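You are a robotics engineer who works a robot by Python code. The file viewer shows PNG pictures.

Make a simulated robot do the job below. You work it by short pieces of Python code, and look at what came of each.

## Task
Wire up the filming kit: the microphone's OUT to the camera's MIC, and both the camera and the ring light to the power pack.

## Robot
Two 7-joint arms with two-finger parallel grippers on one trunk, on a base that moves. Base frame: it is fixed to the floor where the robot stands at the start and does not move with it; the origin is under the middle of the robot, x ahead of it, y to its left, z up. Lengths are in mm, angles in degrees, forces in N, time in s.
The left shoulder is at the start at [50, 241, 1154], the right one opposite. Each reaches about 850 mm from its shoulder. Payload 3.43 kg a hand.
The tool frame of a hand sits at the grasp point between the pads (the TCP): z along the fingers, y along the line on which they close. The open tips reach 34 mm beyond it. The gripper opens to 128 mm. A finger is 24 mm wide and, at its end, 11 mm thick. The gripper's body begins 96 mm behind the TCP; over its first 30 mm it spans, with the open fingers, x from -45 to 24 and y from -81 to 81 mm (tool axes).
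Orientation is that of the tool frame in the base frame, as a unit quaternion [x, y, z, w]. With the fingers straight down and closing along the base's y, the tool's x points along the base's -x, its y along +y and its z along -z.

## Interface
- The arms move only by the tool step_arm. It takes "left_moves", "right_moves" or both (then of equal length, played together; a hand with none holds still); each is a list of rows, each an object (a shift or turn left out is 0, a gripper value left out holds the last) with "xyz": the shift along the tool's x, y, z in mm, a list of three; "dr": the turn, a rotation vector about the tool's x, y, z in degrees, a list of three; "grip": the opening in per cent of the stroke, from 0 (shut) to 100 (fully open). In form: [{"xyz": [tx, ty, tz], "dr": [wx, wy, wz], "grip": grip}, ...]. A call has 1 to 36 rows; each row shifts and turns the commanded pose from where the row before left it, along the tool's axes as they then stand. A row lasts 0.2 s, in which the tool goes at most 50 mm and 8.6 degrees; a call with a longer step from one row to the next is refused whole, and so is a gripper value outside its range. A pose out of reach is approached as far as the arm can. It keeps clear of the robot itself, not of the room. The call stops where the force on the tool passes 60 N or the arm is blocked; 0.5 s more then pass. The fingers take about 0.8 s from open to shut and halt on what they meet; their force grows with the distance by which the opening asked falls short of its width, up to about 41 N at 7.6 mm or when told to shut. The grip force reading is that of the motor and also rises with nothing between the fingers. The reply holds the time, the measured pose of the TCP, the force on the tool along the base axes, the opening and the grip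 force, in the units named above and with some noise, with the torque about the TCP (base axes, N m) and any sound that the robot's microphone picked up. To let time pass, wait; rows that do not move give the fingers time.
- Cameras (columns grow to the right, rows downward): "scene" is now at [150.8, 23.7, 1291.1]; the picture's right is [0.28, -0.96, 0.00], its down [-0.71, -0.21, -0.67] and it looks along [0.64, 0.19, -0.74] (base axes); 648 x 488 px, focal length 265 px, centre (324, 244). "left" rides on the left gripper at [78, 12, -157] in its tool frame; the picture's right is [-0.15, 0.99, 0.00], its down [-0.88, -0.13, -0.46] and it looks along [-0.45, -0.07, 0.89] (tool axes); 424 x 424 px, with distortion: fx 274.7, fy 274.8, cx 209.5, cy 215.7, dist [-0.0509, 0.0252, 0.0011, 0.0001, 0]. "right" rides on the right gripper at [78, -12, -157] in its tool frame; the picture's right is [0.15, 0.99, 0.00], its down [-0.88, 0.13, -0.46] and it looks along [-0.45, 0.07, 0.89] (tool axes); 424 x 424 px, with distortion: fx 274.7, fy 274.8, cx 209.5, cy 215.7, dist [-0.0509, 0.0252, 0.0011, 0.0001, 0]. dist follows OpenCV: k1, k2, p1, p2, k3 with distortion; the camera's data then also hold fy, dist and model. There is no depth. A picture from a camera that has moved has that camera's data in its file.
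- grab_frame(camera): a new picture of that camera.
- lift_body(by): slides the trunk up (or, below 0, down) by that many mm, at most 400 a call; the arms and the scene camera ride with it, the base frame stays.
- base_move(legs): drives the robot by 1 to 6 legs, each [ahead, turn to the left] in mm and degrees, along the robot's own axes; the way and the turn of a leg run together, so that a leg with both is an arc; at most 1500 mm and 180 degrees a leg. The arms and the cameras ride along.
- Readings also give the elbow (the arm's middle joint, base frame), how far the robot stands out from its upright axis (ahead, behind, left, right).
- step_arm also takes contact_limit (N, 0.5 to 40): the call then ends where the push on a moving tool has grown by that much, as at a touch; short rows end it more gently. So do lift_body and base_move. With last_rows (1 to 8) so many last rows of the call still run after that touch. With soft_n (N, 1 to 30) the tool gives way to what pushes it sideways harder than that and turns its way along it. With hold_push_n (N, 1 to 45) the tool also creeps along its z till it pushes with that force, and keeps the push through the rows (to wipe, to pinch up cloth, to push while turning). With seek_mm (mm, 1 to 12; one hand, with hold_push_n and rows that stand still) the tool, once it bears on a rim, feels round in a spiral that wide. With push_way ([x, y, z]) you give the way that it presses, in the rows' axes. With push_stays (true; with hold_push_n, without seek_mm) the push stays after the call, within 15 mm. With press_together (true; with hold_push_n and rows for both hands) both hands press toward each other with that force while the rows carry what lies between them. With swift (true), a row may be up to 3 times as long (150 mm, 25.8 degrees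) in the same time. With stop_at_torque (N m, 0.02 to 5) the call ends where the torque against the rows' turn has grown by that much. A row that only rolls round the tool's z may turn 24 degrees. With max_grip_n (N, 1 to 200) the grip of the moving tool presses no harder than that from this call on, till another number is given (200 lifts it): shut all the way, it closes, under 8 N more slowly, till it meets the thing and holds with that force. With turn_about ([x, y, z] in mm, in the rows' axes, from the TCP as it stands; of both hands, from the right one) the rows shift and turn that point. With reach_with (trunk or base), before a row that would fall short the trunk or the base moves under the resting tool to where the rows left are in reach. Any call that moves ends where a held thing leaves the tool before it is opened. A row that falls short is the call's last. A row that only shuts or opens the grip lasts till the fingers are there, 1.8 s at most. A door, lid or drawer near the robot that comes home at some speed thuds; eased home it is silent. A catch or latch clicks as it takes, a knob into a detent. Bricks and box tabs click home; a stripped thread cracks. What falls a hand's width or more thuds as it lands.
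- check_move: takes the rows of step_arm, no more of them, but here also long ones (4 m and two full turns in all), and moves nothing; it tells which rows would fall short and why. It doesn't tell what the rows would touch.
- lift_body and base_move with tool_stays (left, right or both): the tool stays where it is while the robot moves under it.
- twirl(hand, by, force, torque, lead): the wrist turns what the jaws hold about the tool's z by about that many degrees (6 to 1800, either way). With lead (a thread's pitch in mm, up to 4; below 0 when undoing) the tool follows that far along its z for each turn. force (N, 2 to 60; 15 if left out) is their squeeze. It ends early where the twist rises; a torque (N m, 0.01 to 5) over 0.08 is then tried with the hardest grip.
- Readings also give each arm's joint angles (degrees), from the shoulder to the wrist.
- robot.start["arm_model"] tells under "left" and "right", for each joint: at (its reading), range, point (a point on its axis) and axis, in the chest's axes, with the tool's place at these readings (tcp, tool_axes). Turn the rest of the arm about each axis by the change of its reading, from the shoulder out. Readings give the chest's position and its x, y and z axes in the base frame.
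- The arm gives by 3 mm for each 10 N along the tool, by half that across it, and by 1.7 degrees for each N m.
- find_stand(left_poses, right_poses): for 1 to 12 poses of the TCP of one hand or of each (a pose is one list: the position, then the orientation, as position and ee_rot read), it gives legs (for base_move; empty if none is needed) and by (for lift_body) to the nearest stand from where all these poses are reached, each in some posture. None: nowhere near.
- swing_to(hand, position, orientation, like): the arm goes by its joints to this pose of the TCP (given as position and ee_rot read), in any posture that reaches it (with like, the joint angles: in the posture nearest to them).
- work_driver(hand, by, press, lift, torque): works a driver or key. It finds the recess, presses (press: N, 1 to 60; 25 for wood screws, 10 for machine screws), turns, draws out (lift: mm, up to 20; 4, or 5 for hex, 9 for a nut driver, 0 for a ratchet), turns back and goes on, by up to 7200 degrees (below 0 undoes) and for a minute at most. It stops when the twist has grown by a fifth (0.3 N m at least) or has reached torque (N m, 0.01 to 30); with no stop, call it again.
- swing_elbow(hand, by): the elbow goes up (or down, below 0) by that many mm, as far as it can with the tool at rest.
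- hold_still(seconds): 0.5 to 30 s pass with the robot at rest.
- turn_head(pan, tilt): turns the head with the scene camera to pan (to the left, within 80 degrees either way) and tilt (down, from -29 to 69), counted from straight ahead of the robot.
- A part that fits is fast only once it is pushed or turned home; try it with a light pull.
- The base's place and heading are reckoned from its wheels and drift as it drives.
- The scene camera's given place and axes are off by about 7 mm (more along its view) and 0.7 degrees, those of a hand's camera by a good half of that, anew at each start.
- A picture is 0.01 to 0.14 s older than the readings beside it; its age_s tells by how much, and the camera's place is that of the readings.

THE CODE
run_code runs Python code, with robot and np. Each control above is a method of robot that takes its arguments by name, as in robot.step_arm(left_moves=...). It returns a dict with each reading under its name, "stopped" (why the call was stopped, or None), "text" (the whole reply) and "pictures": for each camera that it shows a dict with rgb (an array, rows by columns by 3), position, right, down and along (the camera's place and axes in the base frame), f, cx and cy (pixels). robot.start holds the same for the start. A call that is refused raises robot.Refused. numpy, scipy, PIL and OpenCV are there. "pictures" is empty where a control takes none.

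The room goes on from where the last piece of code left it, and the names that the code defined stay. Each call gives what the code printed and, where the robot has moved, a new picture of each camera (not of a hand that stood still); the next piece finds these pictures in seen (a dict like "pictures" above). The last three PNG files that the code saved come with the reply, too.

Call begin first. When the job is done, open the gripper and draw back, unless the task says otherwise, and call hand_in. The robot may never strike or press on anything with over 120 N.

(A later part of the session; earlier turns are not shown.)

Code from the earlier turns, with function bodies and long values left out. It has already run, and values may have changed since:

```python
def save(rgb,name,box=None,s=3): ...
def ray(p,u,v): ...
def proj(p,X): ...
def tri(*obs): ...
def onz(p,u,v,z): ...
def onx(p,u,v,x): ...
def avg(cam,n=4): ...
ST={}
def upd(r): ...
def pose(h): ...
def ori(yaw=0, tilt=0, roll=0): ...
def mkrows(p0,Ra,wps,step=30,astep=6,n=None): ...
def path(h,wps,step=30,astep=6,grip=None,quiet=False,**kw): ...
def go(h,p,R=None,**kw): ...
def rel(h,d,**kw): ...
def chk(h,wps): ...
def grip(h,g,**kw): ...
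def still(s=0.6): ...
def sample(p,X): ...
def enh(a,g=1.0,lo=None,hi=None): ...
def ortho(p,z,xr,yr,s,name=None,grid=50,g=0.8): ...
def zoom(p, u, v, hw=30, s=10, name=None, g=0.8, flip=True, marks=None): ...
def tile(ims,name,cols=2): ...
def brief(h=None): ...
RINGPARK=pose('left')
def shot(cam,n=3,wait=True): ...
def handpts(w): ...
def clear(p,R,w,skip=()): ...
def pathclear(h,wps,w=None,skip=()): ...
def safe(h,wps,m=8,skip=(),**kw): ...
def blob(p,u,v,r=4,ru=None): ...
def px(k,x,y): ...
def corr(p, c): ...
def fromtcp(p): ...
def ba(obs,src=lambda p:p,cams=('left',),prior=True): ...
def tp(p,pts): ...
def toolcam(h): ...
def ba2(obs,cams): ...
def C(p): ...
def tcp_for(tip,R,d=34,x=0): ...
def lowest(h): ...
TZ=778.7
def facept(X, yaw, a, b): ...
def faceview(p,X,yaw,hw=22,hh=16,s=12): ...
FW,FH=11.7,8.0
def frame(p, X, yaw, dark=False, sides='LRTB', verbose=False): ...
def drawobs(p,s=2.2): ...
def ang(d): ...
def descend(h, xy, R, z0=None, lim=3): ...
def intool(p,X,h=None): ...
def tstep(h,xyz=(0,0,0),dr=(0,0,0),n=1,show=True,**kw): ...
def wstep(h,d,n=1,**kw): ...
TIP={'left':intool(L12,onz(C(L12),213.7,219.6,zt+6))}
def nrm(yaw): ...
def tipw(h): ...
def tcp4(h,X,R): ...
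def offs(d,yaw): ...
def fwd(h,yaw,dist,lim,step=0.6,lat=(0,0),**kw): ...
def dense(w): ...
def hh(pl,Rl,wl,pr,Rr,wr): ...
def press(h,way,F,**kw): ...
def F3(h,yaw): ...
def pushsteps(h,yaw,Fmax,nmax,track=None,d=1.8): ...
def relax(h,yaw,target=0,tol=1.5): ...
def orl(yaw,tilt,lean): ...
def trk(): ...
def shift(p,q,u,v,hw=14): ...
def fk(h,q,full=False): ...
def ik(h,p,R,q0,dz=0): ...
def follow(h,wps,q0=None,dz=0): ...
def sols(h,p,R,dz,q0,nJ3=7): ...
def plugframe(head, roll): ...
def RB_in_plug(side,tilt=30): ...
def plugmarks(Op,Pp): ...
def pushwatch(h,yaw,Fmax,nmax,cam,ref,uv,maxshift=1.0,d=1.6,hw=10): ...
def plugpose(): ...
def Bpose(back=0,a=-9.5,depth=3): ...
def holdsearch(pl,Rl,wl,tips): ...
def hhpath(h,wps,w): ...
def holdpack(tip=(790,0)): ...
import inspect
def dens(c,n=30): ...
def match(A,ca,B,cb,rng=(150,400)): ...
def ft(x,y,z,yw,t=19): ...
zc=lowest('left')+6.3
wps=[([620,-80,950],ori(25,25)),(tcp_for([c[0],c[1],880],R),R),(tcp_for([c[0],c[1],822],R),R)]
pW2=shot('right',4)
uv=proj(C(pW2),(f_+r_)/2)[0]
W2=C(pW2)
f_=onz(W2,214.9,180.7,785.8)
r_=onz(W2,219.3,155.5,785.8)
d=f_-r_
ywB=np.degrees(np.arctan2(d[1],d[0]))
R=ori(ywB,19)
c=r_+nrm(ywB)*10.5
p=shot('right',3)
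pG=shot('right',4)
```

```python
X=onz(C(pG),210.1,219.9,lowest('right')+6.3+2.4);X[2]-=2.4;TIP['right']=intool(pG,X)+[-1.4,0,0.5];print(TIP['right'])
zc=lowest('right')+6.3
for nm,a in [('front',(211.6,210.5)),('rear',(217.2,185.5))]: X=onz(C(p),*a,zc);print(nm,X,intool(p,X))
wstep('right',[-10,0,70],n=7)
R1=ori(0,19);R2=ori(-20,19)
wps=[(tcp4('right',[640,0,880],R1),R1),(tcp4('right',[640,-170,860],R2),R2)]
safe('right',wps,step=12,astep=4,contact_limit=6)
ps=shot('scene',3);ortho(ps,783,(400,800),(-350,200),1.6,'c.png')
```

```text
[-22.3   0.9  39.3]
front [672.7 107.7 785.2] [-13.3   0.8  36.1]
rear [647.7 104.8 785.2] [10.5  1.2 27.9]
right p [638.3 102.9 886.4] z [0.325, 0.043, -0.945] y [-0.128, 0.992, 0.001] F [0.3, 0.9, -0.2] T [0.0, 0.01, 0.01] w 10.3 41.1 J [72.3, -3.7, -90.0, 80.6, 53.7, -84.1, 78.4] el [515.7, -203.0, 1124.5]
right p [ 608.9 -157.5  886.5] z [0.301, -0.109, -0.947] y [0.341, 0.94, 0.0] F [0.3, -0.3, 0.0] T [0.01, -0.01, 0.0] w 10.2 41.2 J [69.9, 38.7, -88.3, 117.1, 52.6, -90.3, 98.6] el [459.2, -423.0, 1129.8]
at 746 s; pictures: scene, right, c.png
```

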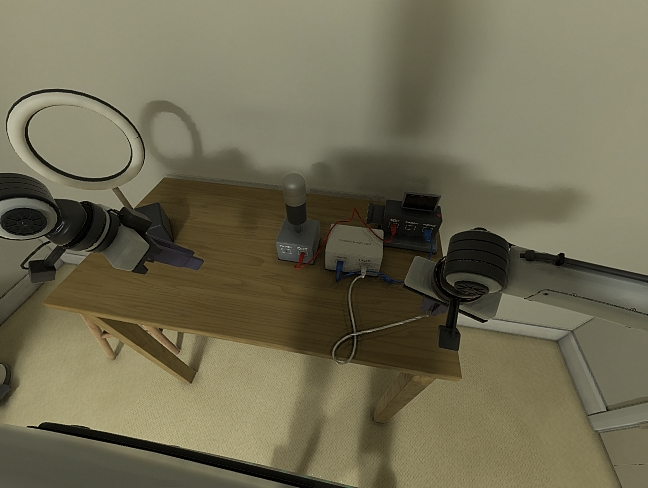

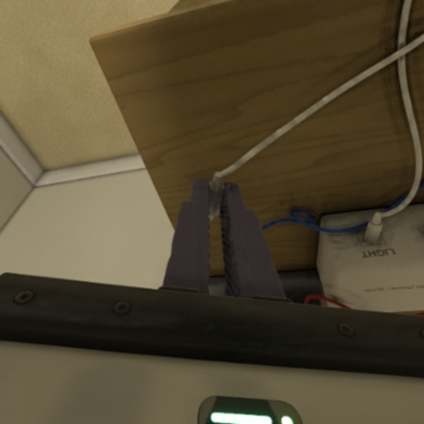

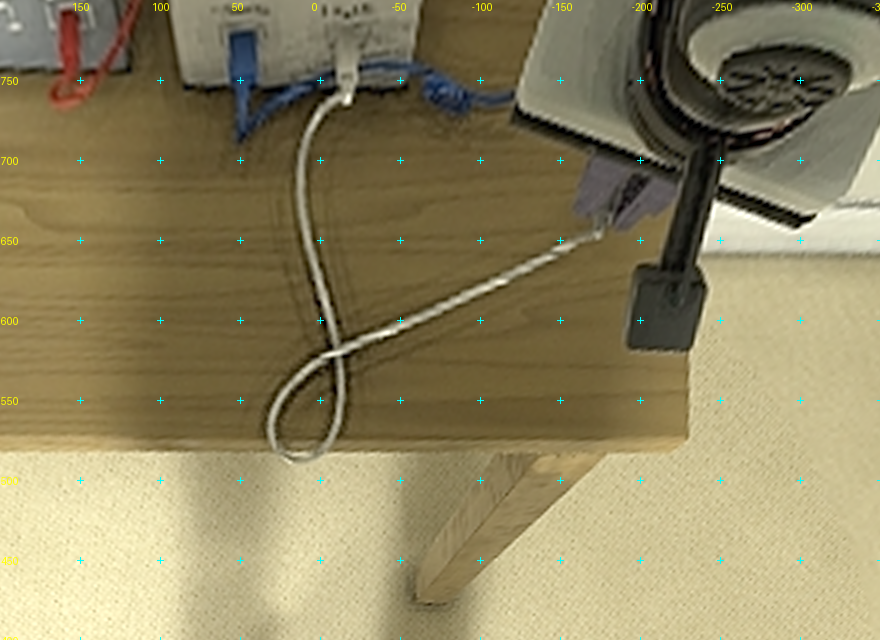

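```python
r=upd(robot.base_move(legs=[[-170,0]],tool_stays='right'));print(r['stopped'],ST['robot x, y, heading'],ST['chest position']);brief('left');brief('right')
p_,R_=pose('right')
for tip,yw in [((680,-300,850),-35),((690,-380,850),-50),((700,-420,850),-50)]:
    R2=ori(yw,19);print(robot.check_move(right_moves=mkrows(p_,R_,[(tcp4('right',tip,R2),R2)],45,8))['text'][:200])
```

```text
None [2.3, 1.1, -0.4] [0.5, 0.5, 1221.2]
left p [422.1 340.1 950.9] z [0.429, -0.25, -0.868] y [0.505, 0.863, 0.0] F [-0.6, 0.4, -0.7] T [0.05, -0.01, 0.0] w 23.0 0.0 J [35.3, 91.1, -49.1, 124.6, 79.6, -48.4, 6.1] el [68.3, 549.7, 1221.4]
right p [ 608.6 -157.7  888.4] z [0.301, -0.109, -0.947] y [0.343, 0.939, 0.001] F [0.1, 0.3, 0.7] T [0.03, 0.01, -0.01] w 10.2 41.6 J [73.9, 23.5, -84.0, 73.8, 58.1, -79.3, 72.3] el [331.5, -346.8, 1141.0]
every row is in reach
every row is in reach
every row is in reach
at 750 s; pictures: scene, left
```

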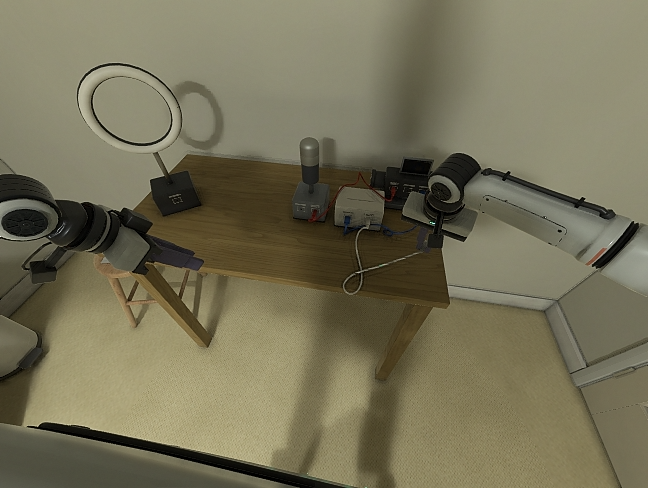

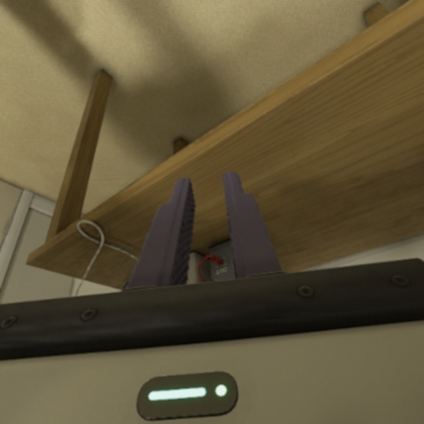

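```python
R2=ori(-35,19)
safe('right',[(tcp4('right',[690,-300,860],R2),R2)],step=6,astep=3,contact_limit=3)
ps=shot('scene',3);ortho(ps,783,(400,800),(-350,200),1.6,'c.png')
```

```text
right p [ 662.5 -283.   889.8] z [0.266, -0.187, -0.946] y [0.571, 0.821, -0.001] F [-0.2, -1.0, -1.0] T [0.02, 0.03, 0.0] w 10.2 41.0 J [74.9, 26.1, -81.2, 54.9, 60.3, -75.8, 66.0] el [325.7, -359.8, 1147.5]
at 756 s; pictures: scene, right, c.png
```

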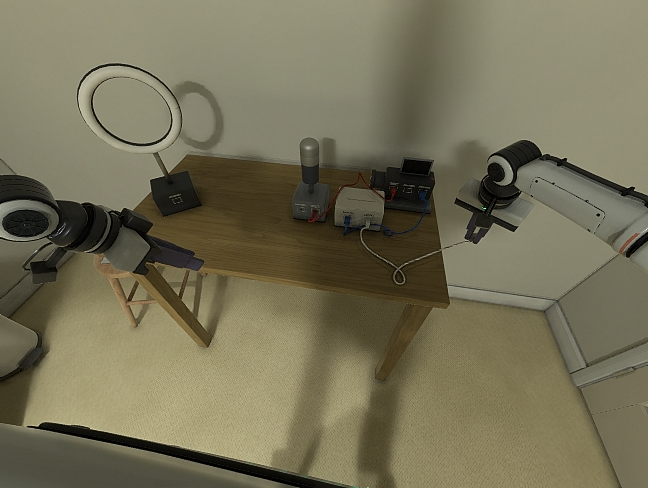

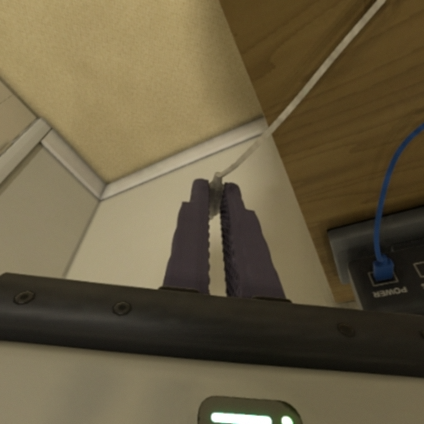

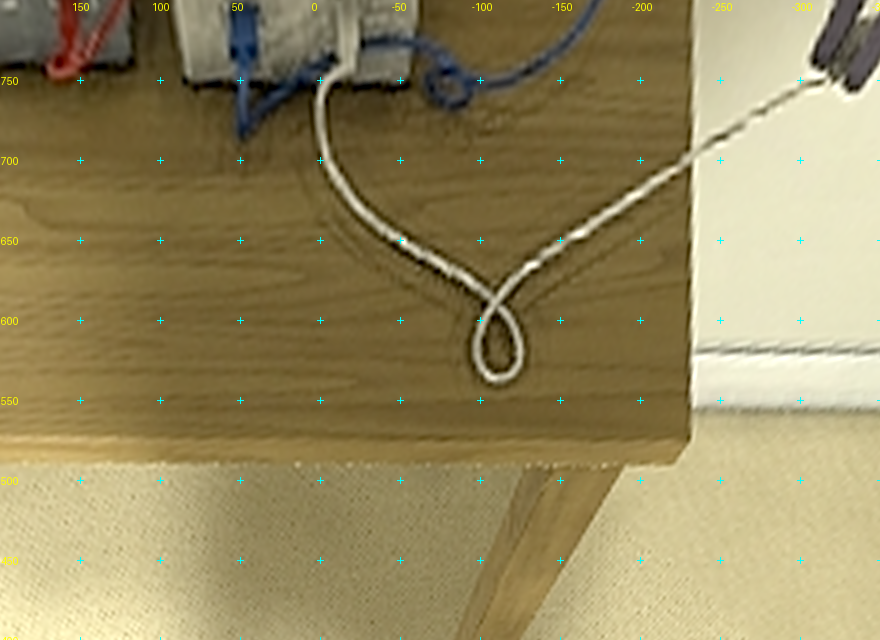

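```python
R2=ori(-45,19)
safe('right',[(tcp4('right',[712,-352,880],R2),R2)],step=4,astep=2,contact_limit=3)
still(1);brief('right')
ps=shot('scene',3);ortho(ps,800,(400,800),(-350,200),1.6,'c.png')
```

```text
right p [ 687.9 -326.3  909.4] z [0.233, -0.227, -0.946] y [0.707, 0.707, 0.005] F [-0.4, 0.8, -0.4] T [0.0, 0.02, -0.02] w 10.2 41.4 J [77.8, 21.1, -78.7, 37.8, 60.8, -76.0, 63.6] el [337.1, -334.9, 1162.6]
right p [ 687.7 -326.4  909.3] z [0.232, -0.228, -0.945] y [0.706, 0.708, 0.002] F [-0.1, -0.6, 0.6] T [0.01, 0.01, 0.02] w 10.2 40.8 J [77.8, 21.1, -78.8, 37.9, 60.8, -76.0, 63.6] el [338.3, -335.2, 1163.0]
at 761 s; pictures: scene, right, c.png
```

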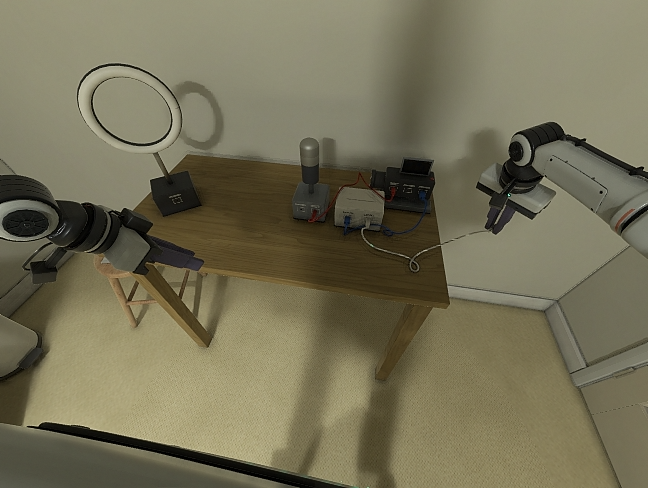

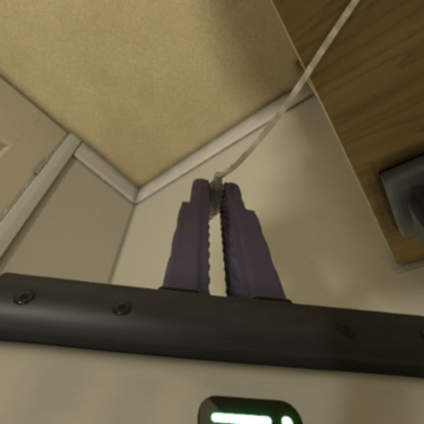

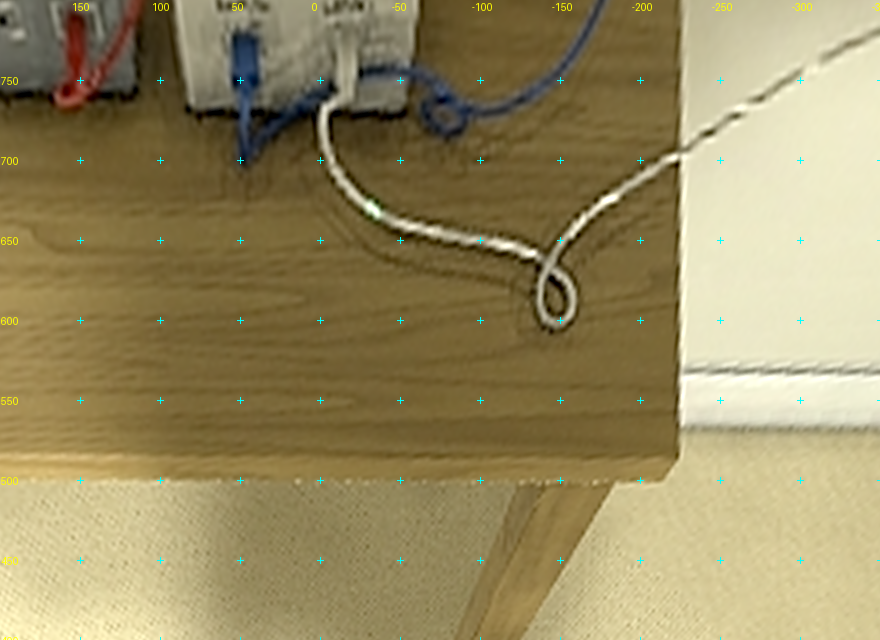

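```python
Rg=RINGPARK[1];pg=RINGPARK[0].copy()
pre=pg-nrm(30)*120+[0,0,10]
wps=[([520,450,950],ori(10,55)),(pre,Rg)]
print(pathclear('left',wps,64))
safe('left',wps,step=25,grip=50,skip=('ring',))
p1=shot('left',4);zoom(p1,212,200,150,3,'a.png',marks=proj(C(p1),[[760,611,z] for z in(855,880,910,940)]))
```

```text
{'ring': -32.6, 'ringbase': 38.7, 'table': 85.3}
left p [657.9 552.7 917.4] z [0.803, 0.465, -0.373] y [-0.504, 0.864, -0.007] F [0.2, -0.3, -0.5] T [-0.04, 0.02, 0.01] w 64.3 0.1 J [39.0, 55.9, -52.1, 74.6, -5.6, -41.4, 86.1] el [182.3, 486.1, 1081.7]
at 765 s; pictures: scene, left, a.png
```

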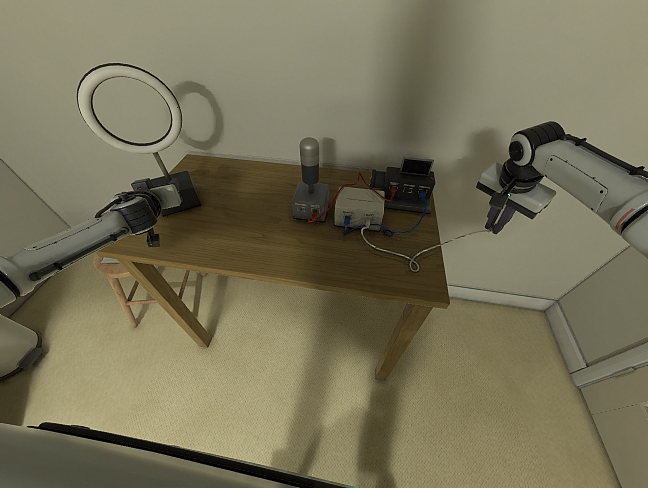

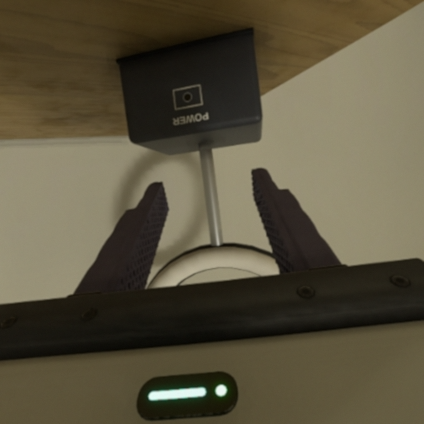

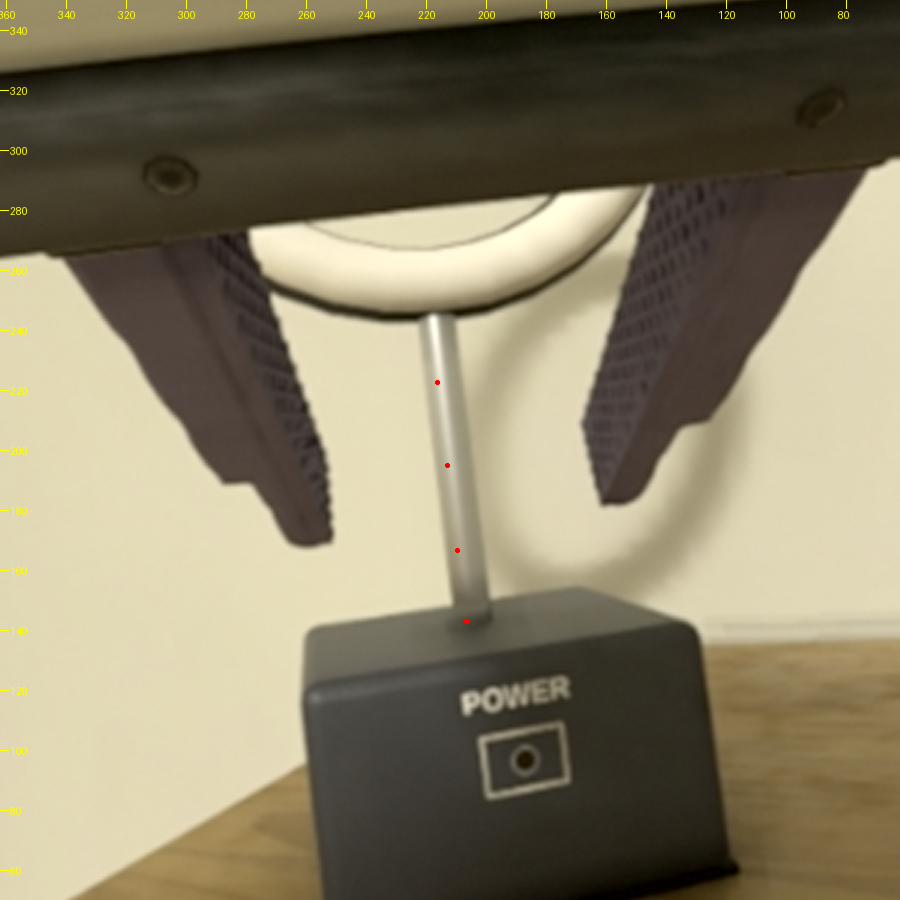

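```python
X1=tri((C(p1),187,96.8),(C(p1),187,96.8))if 0 else None
sock=onz(C(p1),187,96.8,823.7);print('socket',sock)
lat=np.array([-np.sin(np.radians(30)),np.cos(np.radians(30)),0])
pg=RINGPARK[0]-lat*2.4
go('left',pg-nrm(30)*55+[0,0,2],Rg,step=15,contact_limit=5)
p2=shot('left',4);zoom(p2,212,170,150,3,'a.png',marks=proj(C(p2),[[760+1.2,611-2.1,z] for z in(855,880,910,940)]+[list(sock)]))
```

```text
socket [718.2 575.9 823.7]
left p [712.9 581.5 912.6] z [0.804, 0.467, -0.37] y [-0.502, 0.865, 0.0] F [-0.4, 0.0, -0.8] T [0.0, -0.02, 0.01] w 64.3 0.0 J [48.6, 45.5, -53.1, 50.7, -4.5, -29.2, 79.0] el [232.3, 448.1, 1076.8]
at 768 s; pictures: scene, left, a.png
```

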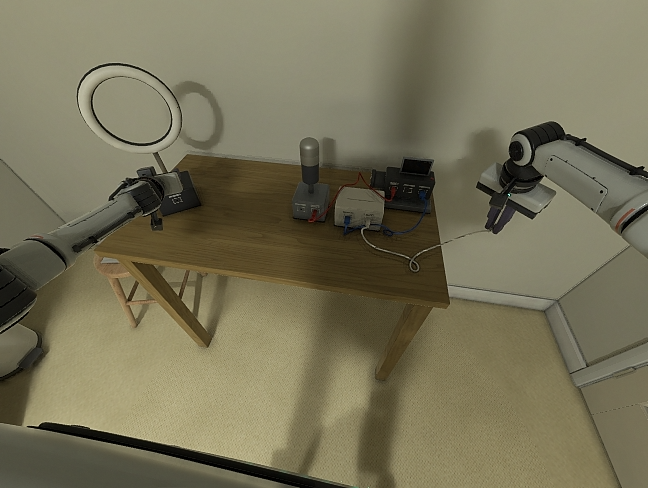

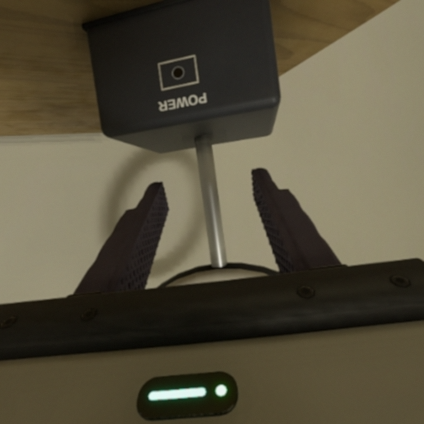

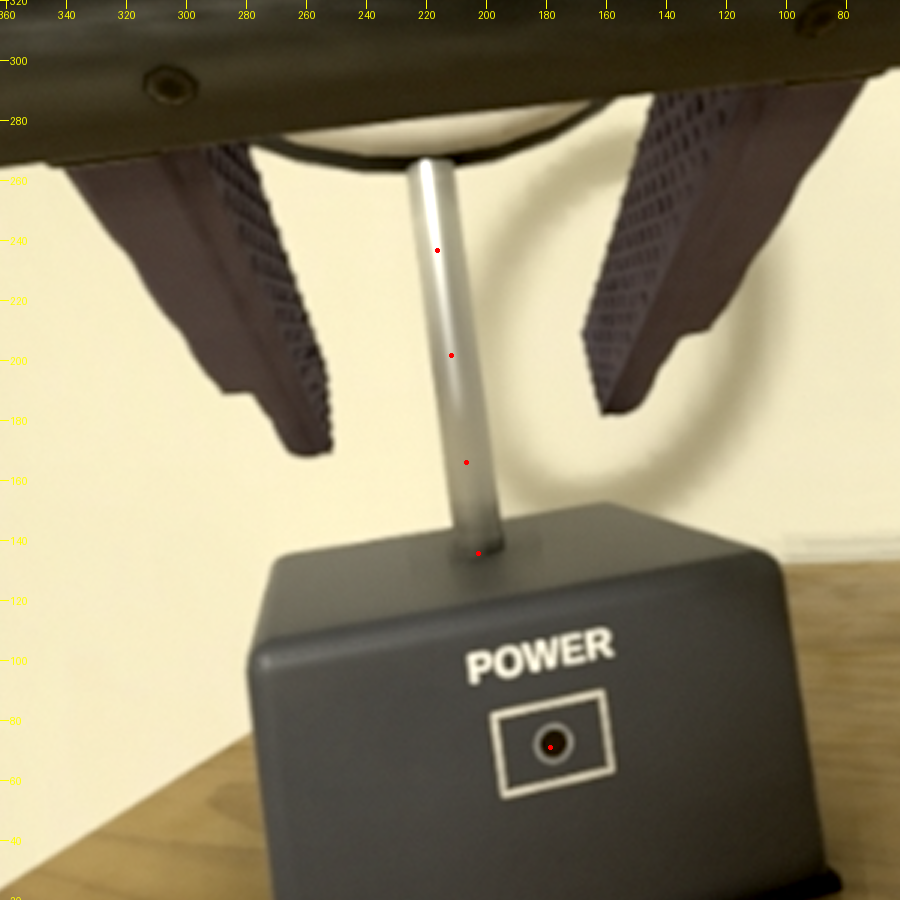

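```python
print(tri((C(p1),187,96.8),(C(p2),177.6,72.6)))
go('left',pg+[0,0,1],Rg,step=10,contact_limit=5)
grip('left',0,max_grip_n=200)
still(0.5);brief('left')
p3=shot('left',3);zoom(p3,212,150,150,3,'a.png')
pl_,Rl_=pose('left');z0=pl_[2]
CW=[([pl_[0],pl_[1],z0+22],Rg),([660,500,z0+22],ori(18,68)),([590,300,z0+22],ori(0,68)),([585,150,z0+22],ori(-10,68)),([585,8,z0+15],ori(-10,68)),([597,8,z0],ori(-10,68))]
print(robot.check_move(left_moves=mkrows(pl_,Rl_,CW,45,8))['text'][:400])
print(hhpath('left',CW,14))
```

```text
(array([727.4, 579.7, 820.4]), array([0.5, 0.5]))
left p [749.9 605.4 909.9] z [0.797, 0.471, -0.378] y [-0.508, 0.861, 0.003] F [-1.2, 0.0, -0.3] T [0.0, 0.0, -0.02] w 64.3 0.0 J [63.5, 28.6, -54.8, 9.5, -4.7, -8.8, 72.5] el [309.6, 373.8, 1106.7]
  >> ['left hand out of reach, approached as far as the arm can: row 6 (row 6: the arm is stretched; short by 9.0 mm and 0.0 degrees)']
left p [750.2 603.7 909.4] z [0.8, 0.467, -0.376] y [-0.503, 0.864, 0.001] F [-1.9, -4.8, -0.5] T [-0.21, 0.38, -0.06] w 13.8 41.3 J [64.1, 28.4, -57.3, 8.7, -2.4, -8.2, 72.5] el [310.4, 373.7, 1106.6]
left p [750.2 603.7 909.4] z [0.8, 0.466, -0.379] y [-0.504, 0.864, -0.001] F [-2.0, -3.4, 0.0] T [0.1, -0.25, 0.09] w 13.8 41.1 J [63.6, 30.0, -61.3, 12.1, 0.7, -10.0, 73.7] el [306.3, 380.4, 1102.7]
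every row is in reach
154.70357908310535
at 773 s; pictures: scene, left, a.png
```

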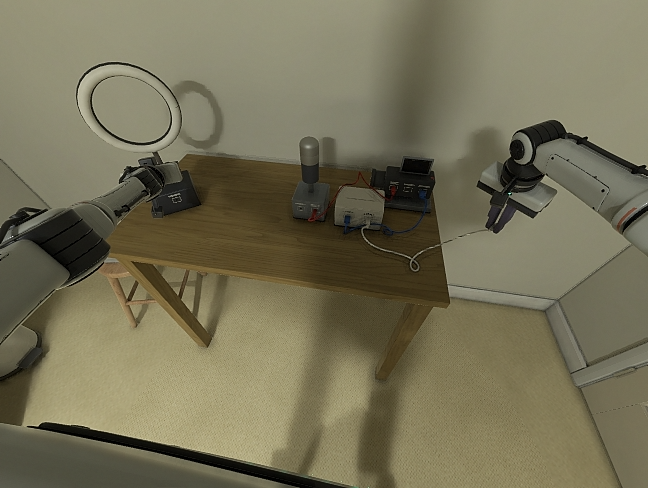

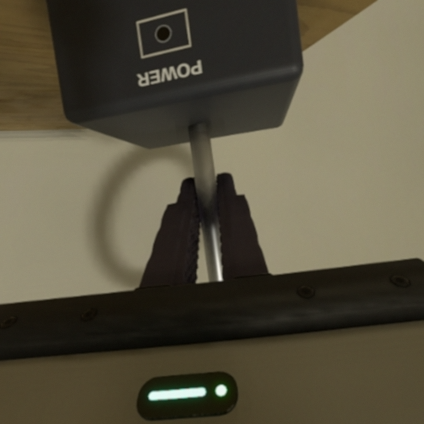

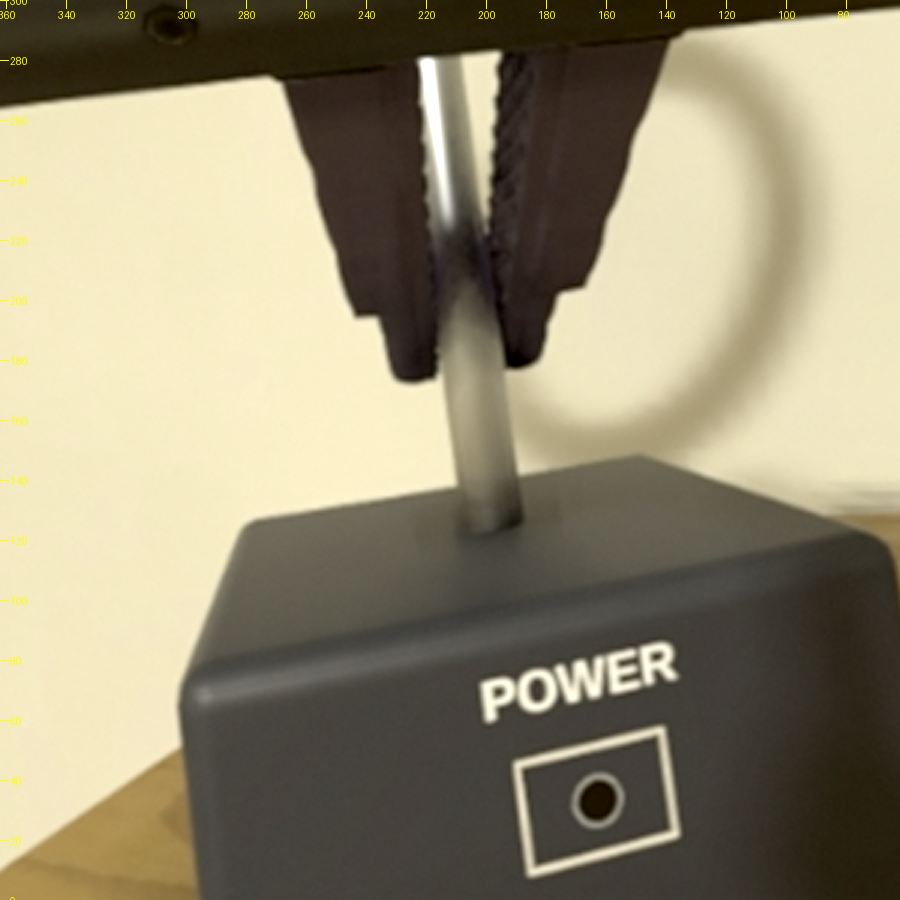

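```python
S3=tri((C(p1),187,96.8),(C(p2),177.6,72.6),(C(p3),162.8,33.7));print(S3)
foot=tri((C(p1),204.8,145),(C(p2),202.5,137.5),(C(p3),199,125));print(foot)
top=tri((C(p1),216.3,245),(C(p2),218.5,266));print(top)
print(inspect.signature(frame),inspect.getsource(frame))
print(ST['trunk travel left (down, up)'],ST['chest position'])
```

```text
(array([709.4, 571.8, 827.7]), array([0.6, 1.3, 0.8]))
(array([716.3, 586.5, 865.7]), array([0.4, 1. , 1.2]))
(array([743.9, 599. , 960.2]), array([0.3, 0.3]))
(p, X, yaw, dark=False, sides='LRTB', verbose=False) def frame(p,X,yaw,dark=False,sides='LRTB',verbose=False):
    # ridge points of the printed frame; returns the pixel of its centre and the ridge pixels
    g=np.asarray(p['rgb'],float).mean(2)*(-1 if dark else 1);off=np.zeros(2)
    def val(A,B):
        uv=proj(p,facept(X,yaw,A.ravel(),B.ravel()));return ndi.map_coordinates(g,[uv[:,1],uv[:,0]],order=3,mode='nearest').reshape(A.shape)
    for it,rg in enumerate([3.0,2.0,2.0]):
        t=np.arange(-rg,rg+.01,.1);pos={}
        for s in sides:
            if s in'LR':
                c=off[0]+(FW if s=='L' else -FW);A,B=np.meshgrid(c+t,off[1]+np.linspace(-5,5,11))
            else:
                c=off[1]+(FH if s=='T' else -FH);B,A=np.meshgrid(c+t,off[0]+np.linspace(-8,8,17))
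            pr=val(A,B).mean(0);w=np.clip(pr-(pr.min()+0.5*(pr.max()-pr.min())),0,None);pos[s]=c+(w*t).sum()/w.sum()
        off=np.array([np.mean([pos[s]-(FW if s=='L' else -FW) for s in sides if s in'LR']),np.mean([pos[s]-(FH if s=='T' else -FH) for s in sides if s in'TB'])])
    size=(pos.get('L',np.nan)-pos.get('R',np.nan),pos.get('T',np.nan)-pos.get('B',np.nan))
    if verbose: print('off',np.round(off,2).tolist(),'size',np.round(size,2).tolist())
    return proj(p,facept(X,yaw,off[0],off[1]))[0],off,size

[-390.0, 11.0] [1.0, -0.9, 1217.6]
at 773 s; pictures: none, as the robot has not moved
```

```python
from scipy.optimize import least_squares
P3=C(p3);P2=C(p2);P1=C(p1)
print('bottom edge',onz(P1,116,60,TZ+1),onz(P1,170,50,TZ+1),onz(P2,82,23,TZ+1))
def fitframe(P,corners,X0,yaw0):
    def res(v):
        pts=facept(v[:3],v[3],np.array([FW,-FW,-FW,FW]),np.array([FH,FH,-FH,-FH]));return (proj(P,pts)-corners).ravel()
    s=least_squares(res,[*X0,yaw0]);return s.x,np.abs(s.fun).max()
print(FW,FH)
print(fitframe(P3,np.array([(190.5,45.8),(141,57.5),(135.8,22),(185.8,8.5)]),[715,575,823],37))
print(fitframe(P2,np.array([(198.3,82.3),(161,89.8),(157.5,63),(194.5,54.5)]),[715,575,823],37))
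zoom(p3,163,40,40,11,'a.png');print(proj(P3,pose('left')[0]))
for P,uv in[(P1,(187,96.8)),(P2,(177.6,72.6)),(P3,(162.8,33.7))]: print(onz(P,*uv,823.7),onz(P,*uv,825))
```

```text
bottom edge [754.8 528.4 779.7] [728.6 570.2 779.7] [754.5 527.5 779.7]
11.7 8.0
(array([710.6, 573. , 826.1,  37.2]), np.float64(0.1822843574772719))
(array([710.9, 571.9, 828.3,  36.7]), np.float64(0.31508716383679314))
[[208.4 209.3]]
[718.2 575.9 823.7] [714.8 574.3 825. ]
[720.8 576.3 823.7] [718.  575.1 825. ]
[714.6 574.6 823.7] [712.5 573.7 825. ]
at 773 s; pictures: a.png
```

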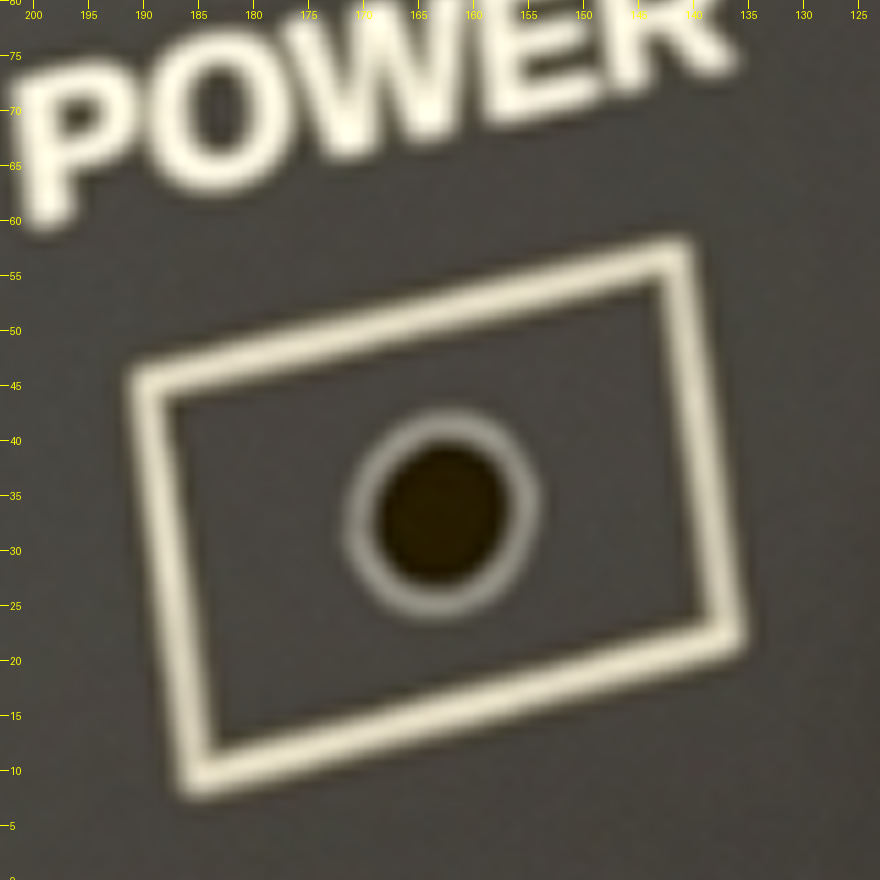

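```python
pl_,Rl_=pose('left');z0=pl_[2]
go('left',pl_+[-3,-2,26],Rg,step=3)
still(1);brief('left')
p4=shot('left',3);print(shift(p3,p4,163,34,hw=20))
still(1.5);p5=shot('left',3);print(shift(p4,p5,163,34,hw=20))
```

```text
left p [748.2 605.5 930.8] z [0.798, 0.469, -0.379] y [-0.508, 0.861, -0.002] F [-0.4, 0.0, -17.9] T [-0.03, 0.08, 0.0] w 13.8 40.5 J [60.1, 39.2, -59.4, 32.2, 5.4, -20.8, 69.8] el [278.8, 424.3, 1101.0]
left p [748.2 605.4 930.7] z [0.798, 0.469, -0.379] y [-0.508, 0.861, -0.002] F [0.4, 0.5, -17.2] T [-0.07, 0.05, 0.0] w 13.8 41.4 J [60.1, 39.2, -59.5, 32.1, 5.6, -20.8, 69.7] el [278.8, 424.3, 1101.0]
[ 0.6 -0.2]
[0. 0.]
at 779 s; pictures: scene, left
```

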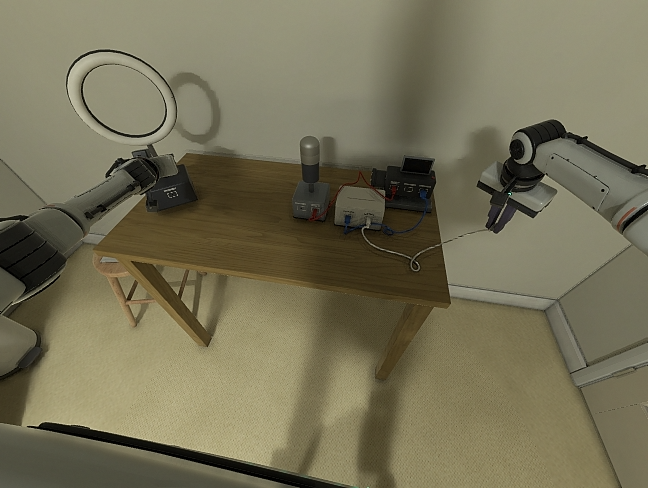

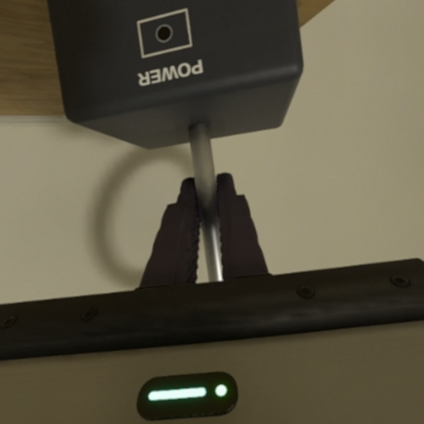

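```python
zc=pose('left')[0][2]
path('left',[([660,500,zc],ori(18,68)),([585,300,zc],ori(0,68)),([568,150,zc],ori(-10,68))],step=12,astep=2)
still(1);brief('left');brief('right')
p6=shot('left',3);print(shift(p5,p6,163,34,hw=20))
ps=shot('scene',3);ortho(ps,800,(400,800),(-350,200),1.6,'c.png')
```

```text
left p [568.6 147.8 935.9] z [0.914, -0.161, -0.372] y [0.174, 0.985, 0.002] F [0.0, 0.2, -16.6] T [0.04, 0.13, -0.01] w 13.8 41.4 J [34.5, 43.8, -62.8, 115.1, -12.1, -55.3, 71.7] el [195.0, 442.7, 1029.2]
left p [568.5 147.9 935.8] z [0.914, -0.161, -0.372] y [0.174, 0.985, -0.0] F [-0.3, 0.3, -17.8] T [0.03, 0.11, -0.03] w 13.8 40.8 J [34.4, 43.9, -62.8, 115.1, -12.1, -55.3, 71.8] el [195.0, 442.7, 1029.2]
right p [ 689.  -326.1  907.6] z [0.229, -0.231, -0.946] y [0.706, 0.708, -0.002] F [0.3, 0.9, -0.1] T [0.0, 0.0, 0.01] w 10.2 41.0 J [78.1, 21.1, -78.8, 38.0, 60.8, -76.5, 63.6] el [340.7, -338.7, 1163.9]
[0. 0.]
at 791 s; pictures: scene, left, c.png
```

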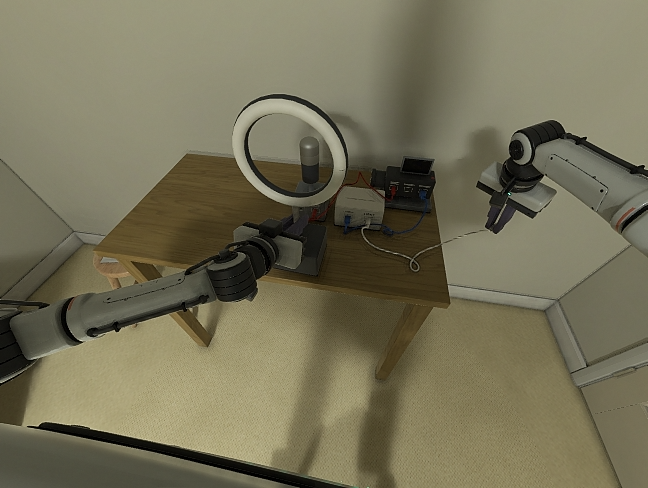

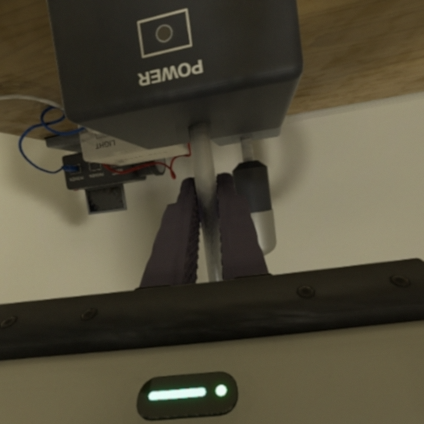

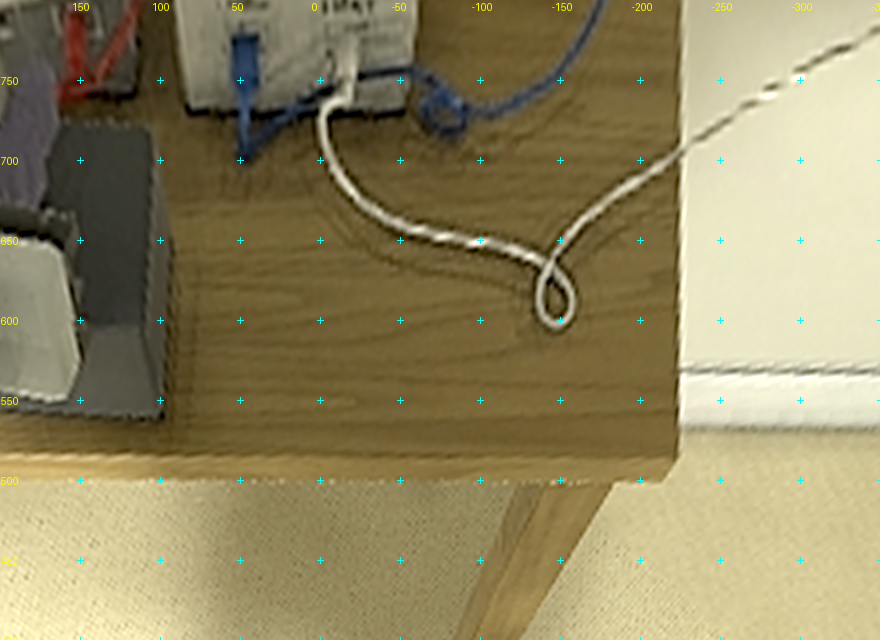

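```python
Rf=ori(-9,68)
rel('left',[0,0,-17],step=3)
still(0.5);brief('left')
zc=pose('left')[0][2]
path('left',[([563,80,zc],Rf),([563,10,zc],Rf)],step=5,contact_limit=6)
ps=shot('scene',3);zoom(ps,360,250,70,6,'c.png',flip=False)
```

```text
left p [569.2 149.1 917.2] z [0.914, -0.161, -0.372] y [0.174, 0.985, -0.0] F [0.3, 0.2, -17.4] T [0.04, 0.12, 0.0] w 13.8 41.2 J [33.3, 43.3, -63.9, 112.6, -15.1, -53.3, 74.1] el [187.8, 440.0, 1024.1]
left p [569.2 149.  917.7] z [0.914, -0.161, -0.372] y [0.174, 0.985, -0.0] F [0.8, 0.0, -16.8] T [0.02, 0.11, -0.01] w 13.8 41.3 J [33.3, 43.3, -63.9, 112.7, -15.0, -53.4, 74.0] el [187.8, 440.0, 1024.1]
left p [561.   10.4 917.3] z [0.914, -0.143, -0.38] y [0.155, 0.988, 0.001] F [0.3, -0.6, -18.1] T [0.02, 0.1, 0.01] w 13.8 41.2 J [35.6, 18.8, -68.8, 102.9, -21.8, -67.7, 70.5] el [234.3, 321.0, 979.3]
at 800 s; pictures: scene, left, c.png
```

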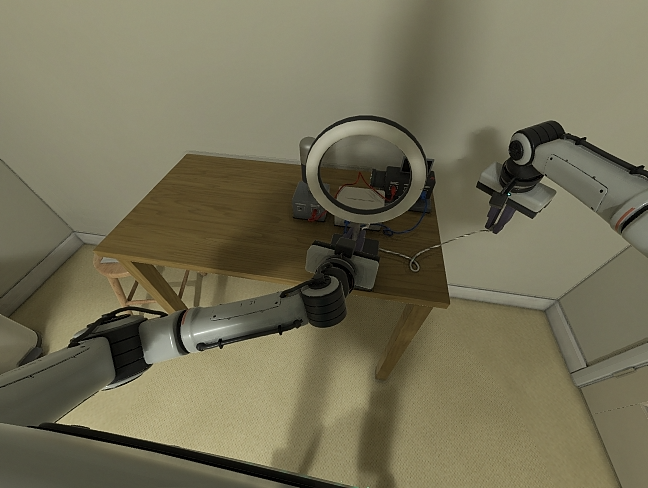

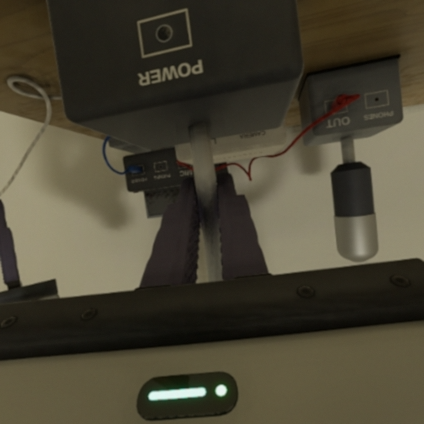

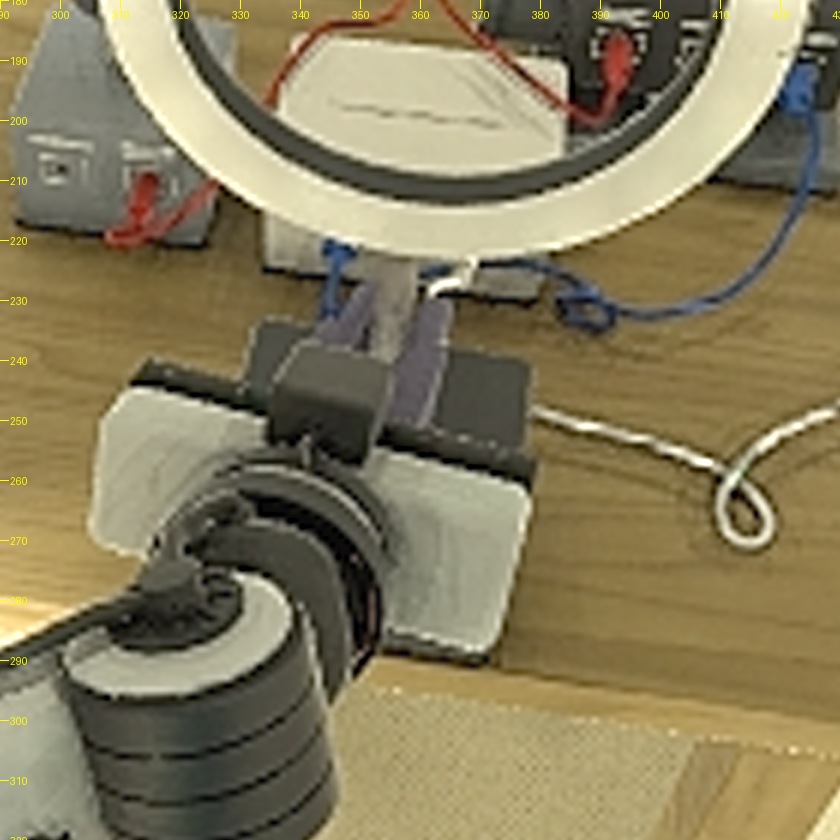

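```python
rel('left',[22,0,0],step=2,contact_limit=5)
ps=shot('scene',3);zoom(ps,375,250,55,8,'c.png',flip=False)
for i in range(10):
    wstep('left',[0,0,-2.5 if ST['left_contact_force'][2]<-8 else -1.5],n=2,show=False);still(0.5)
    F=np.array(ST['left_contact_force']);print(pose('left')[0],F,ST['left_torque'])
    if F[2]>-1.5: break
```

```text
left p [584.1   9.9 917. ] z [0.914, -0.142, -0.38] y [0.154, 0.988, 0.003] F [-0.2, 0.3, -17.9] T [0.04, 0.12, -0.03] w 13.8 40.4 J [37.4, 17.7, -67.4, 98.9, -20.0, -64.9, 69.8] el [241.5, 316.6, 987.9]
[583.8  11.2 914.8] [ -0.5   0.5 -17.6] [0.04, 0.07, 0.01]
[583.6  10.1 913. ] [ -0.5  -0.8 -16. ] [0.05, 0.09, -0.04]
[582.1  10.  911.1] [  0.8  -0.3 -17.1] [-0.03, 0.11, 0.02]
[582.6  10.  911. ] [ 0.9 -1.2 -9.1] [-0.01, 0.34, 0.05]
[582.5  10.  911. ] [ 3.  -0.7 -1.2] [0.03, 0.47, -0.01]
at 810 s; pictures: scene, left, c.png
```

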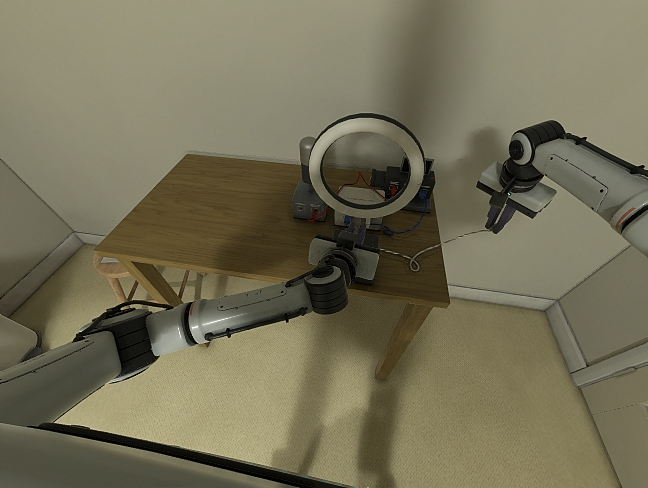

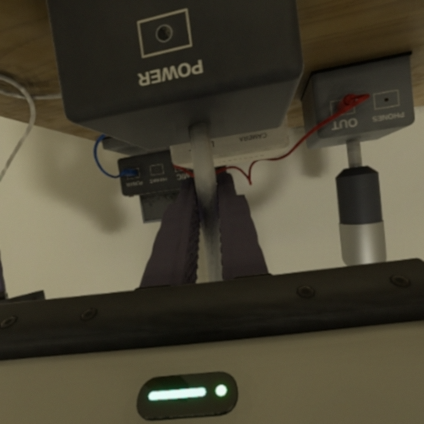

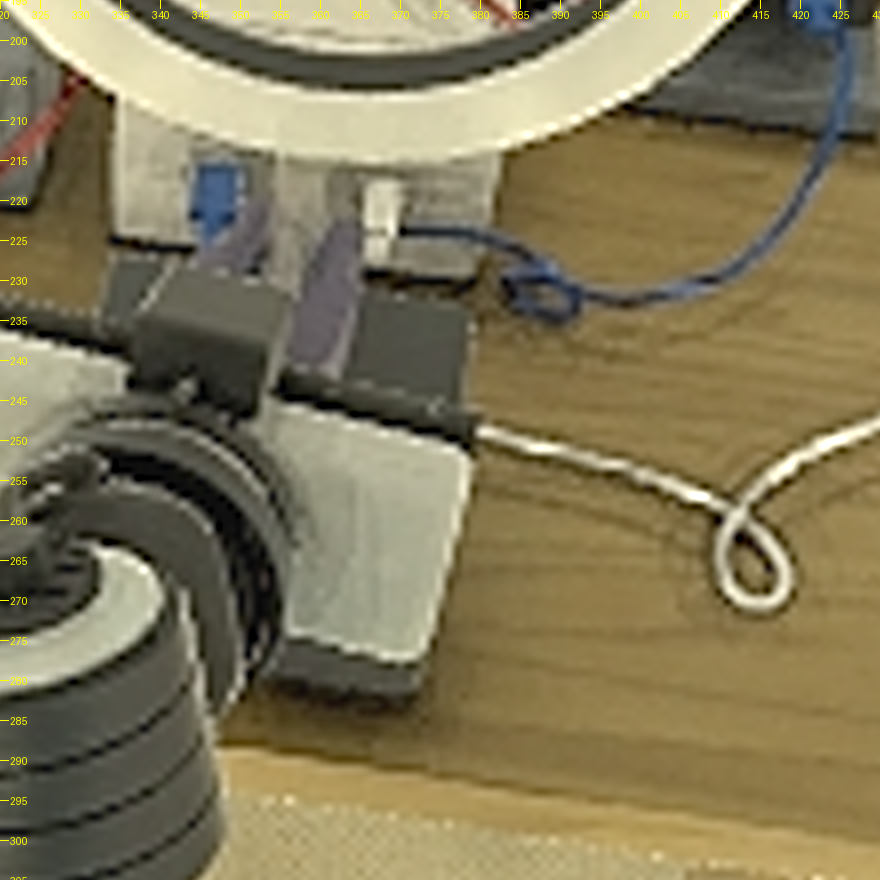

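```python
upd(robot.step_arm(left_moves=[{'grip':9},{},{},{'grip':12},{},{},{'grip':16},{},{}]));brief('left');print([l for l in ST['text'].split('\n') if 'heard' in l])
grip('left',45)
q1=shot('left',4)
wstep('left',-nrm(-9)*60+[0,0,0],n=6)
q2=shot('left',4)
zoom(q1,163,50,50,9,'a.png');zoom(q2,180,80,80,5,'b.png')
```

```text
left p [584.3   9.7 909.7] z [0.917, -0.143, -0.372] y [0.156, 0.988, 0.007] F [0.5, -1.0, -0.1] T [-0.01, 0.0, 0.01] w 20.9 0.0 J [37.1, 17.6, -68.3, 97.5, -21.4, -63.6, 71.1] el [240.2, 317.0, 984.9]
[]
left p [584.4   9.7 909.5] z [0.918, -0.143, -0.371] y [0.157, 0.988, 0.007] F [0.2, 0.4, -0.2] T [-0.01, -0.02, 0.01] w 57.8 0.1 J [37.1, 17.6, -68.3, 97.5, -21.4, -63.6, 71.1] el [240.2, 317.0, 984.9]
left p [524.1  19.2 906.2] z [0.918, -0.143, -0.371] y [0.157, 0.988, 0.007] F [0.0, -0.2, 0.8] T [0.0, -0.05, -0.01] w 57.8 0.1 J [31.1, 21.8, -70.6, 108.8, -26.6, -69.9, 72.0] el [212.5, 338.1, 969.8]
at 818 s; pictures: scene, left, a.png, b.png
```

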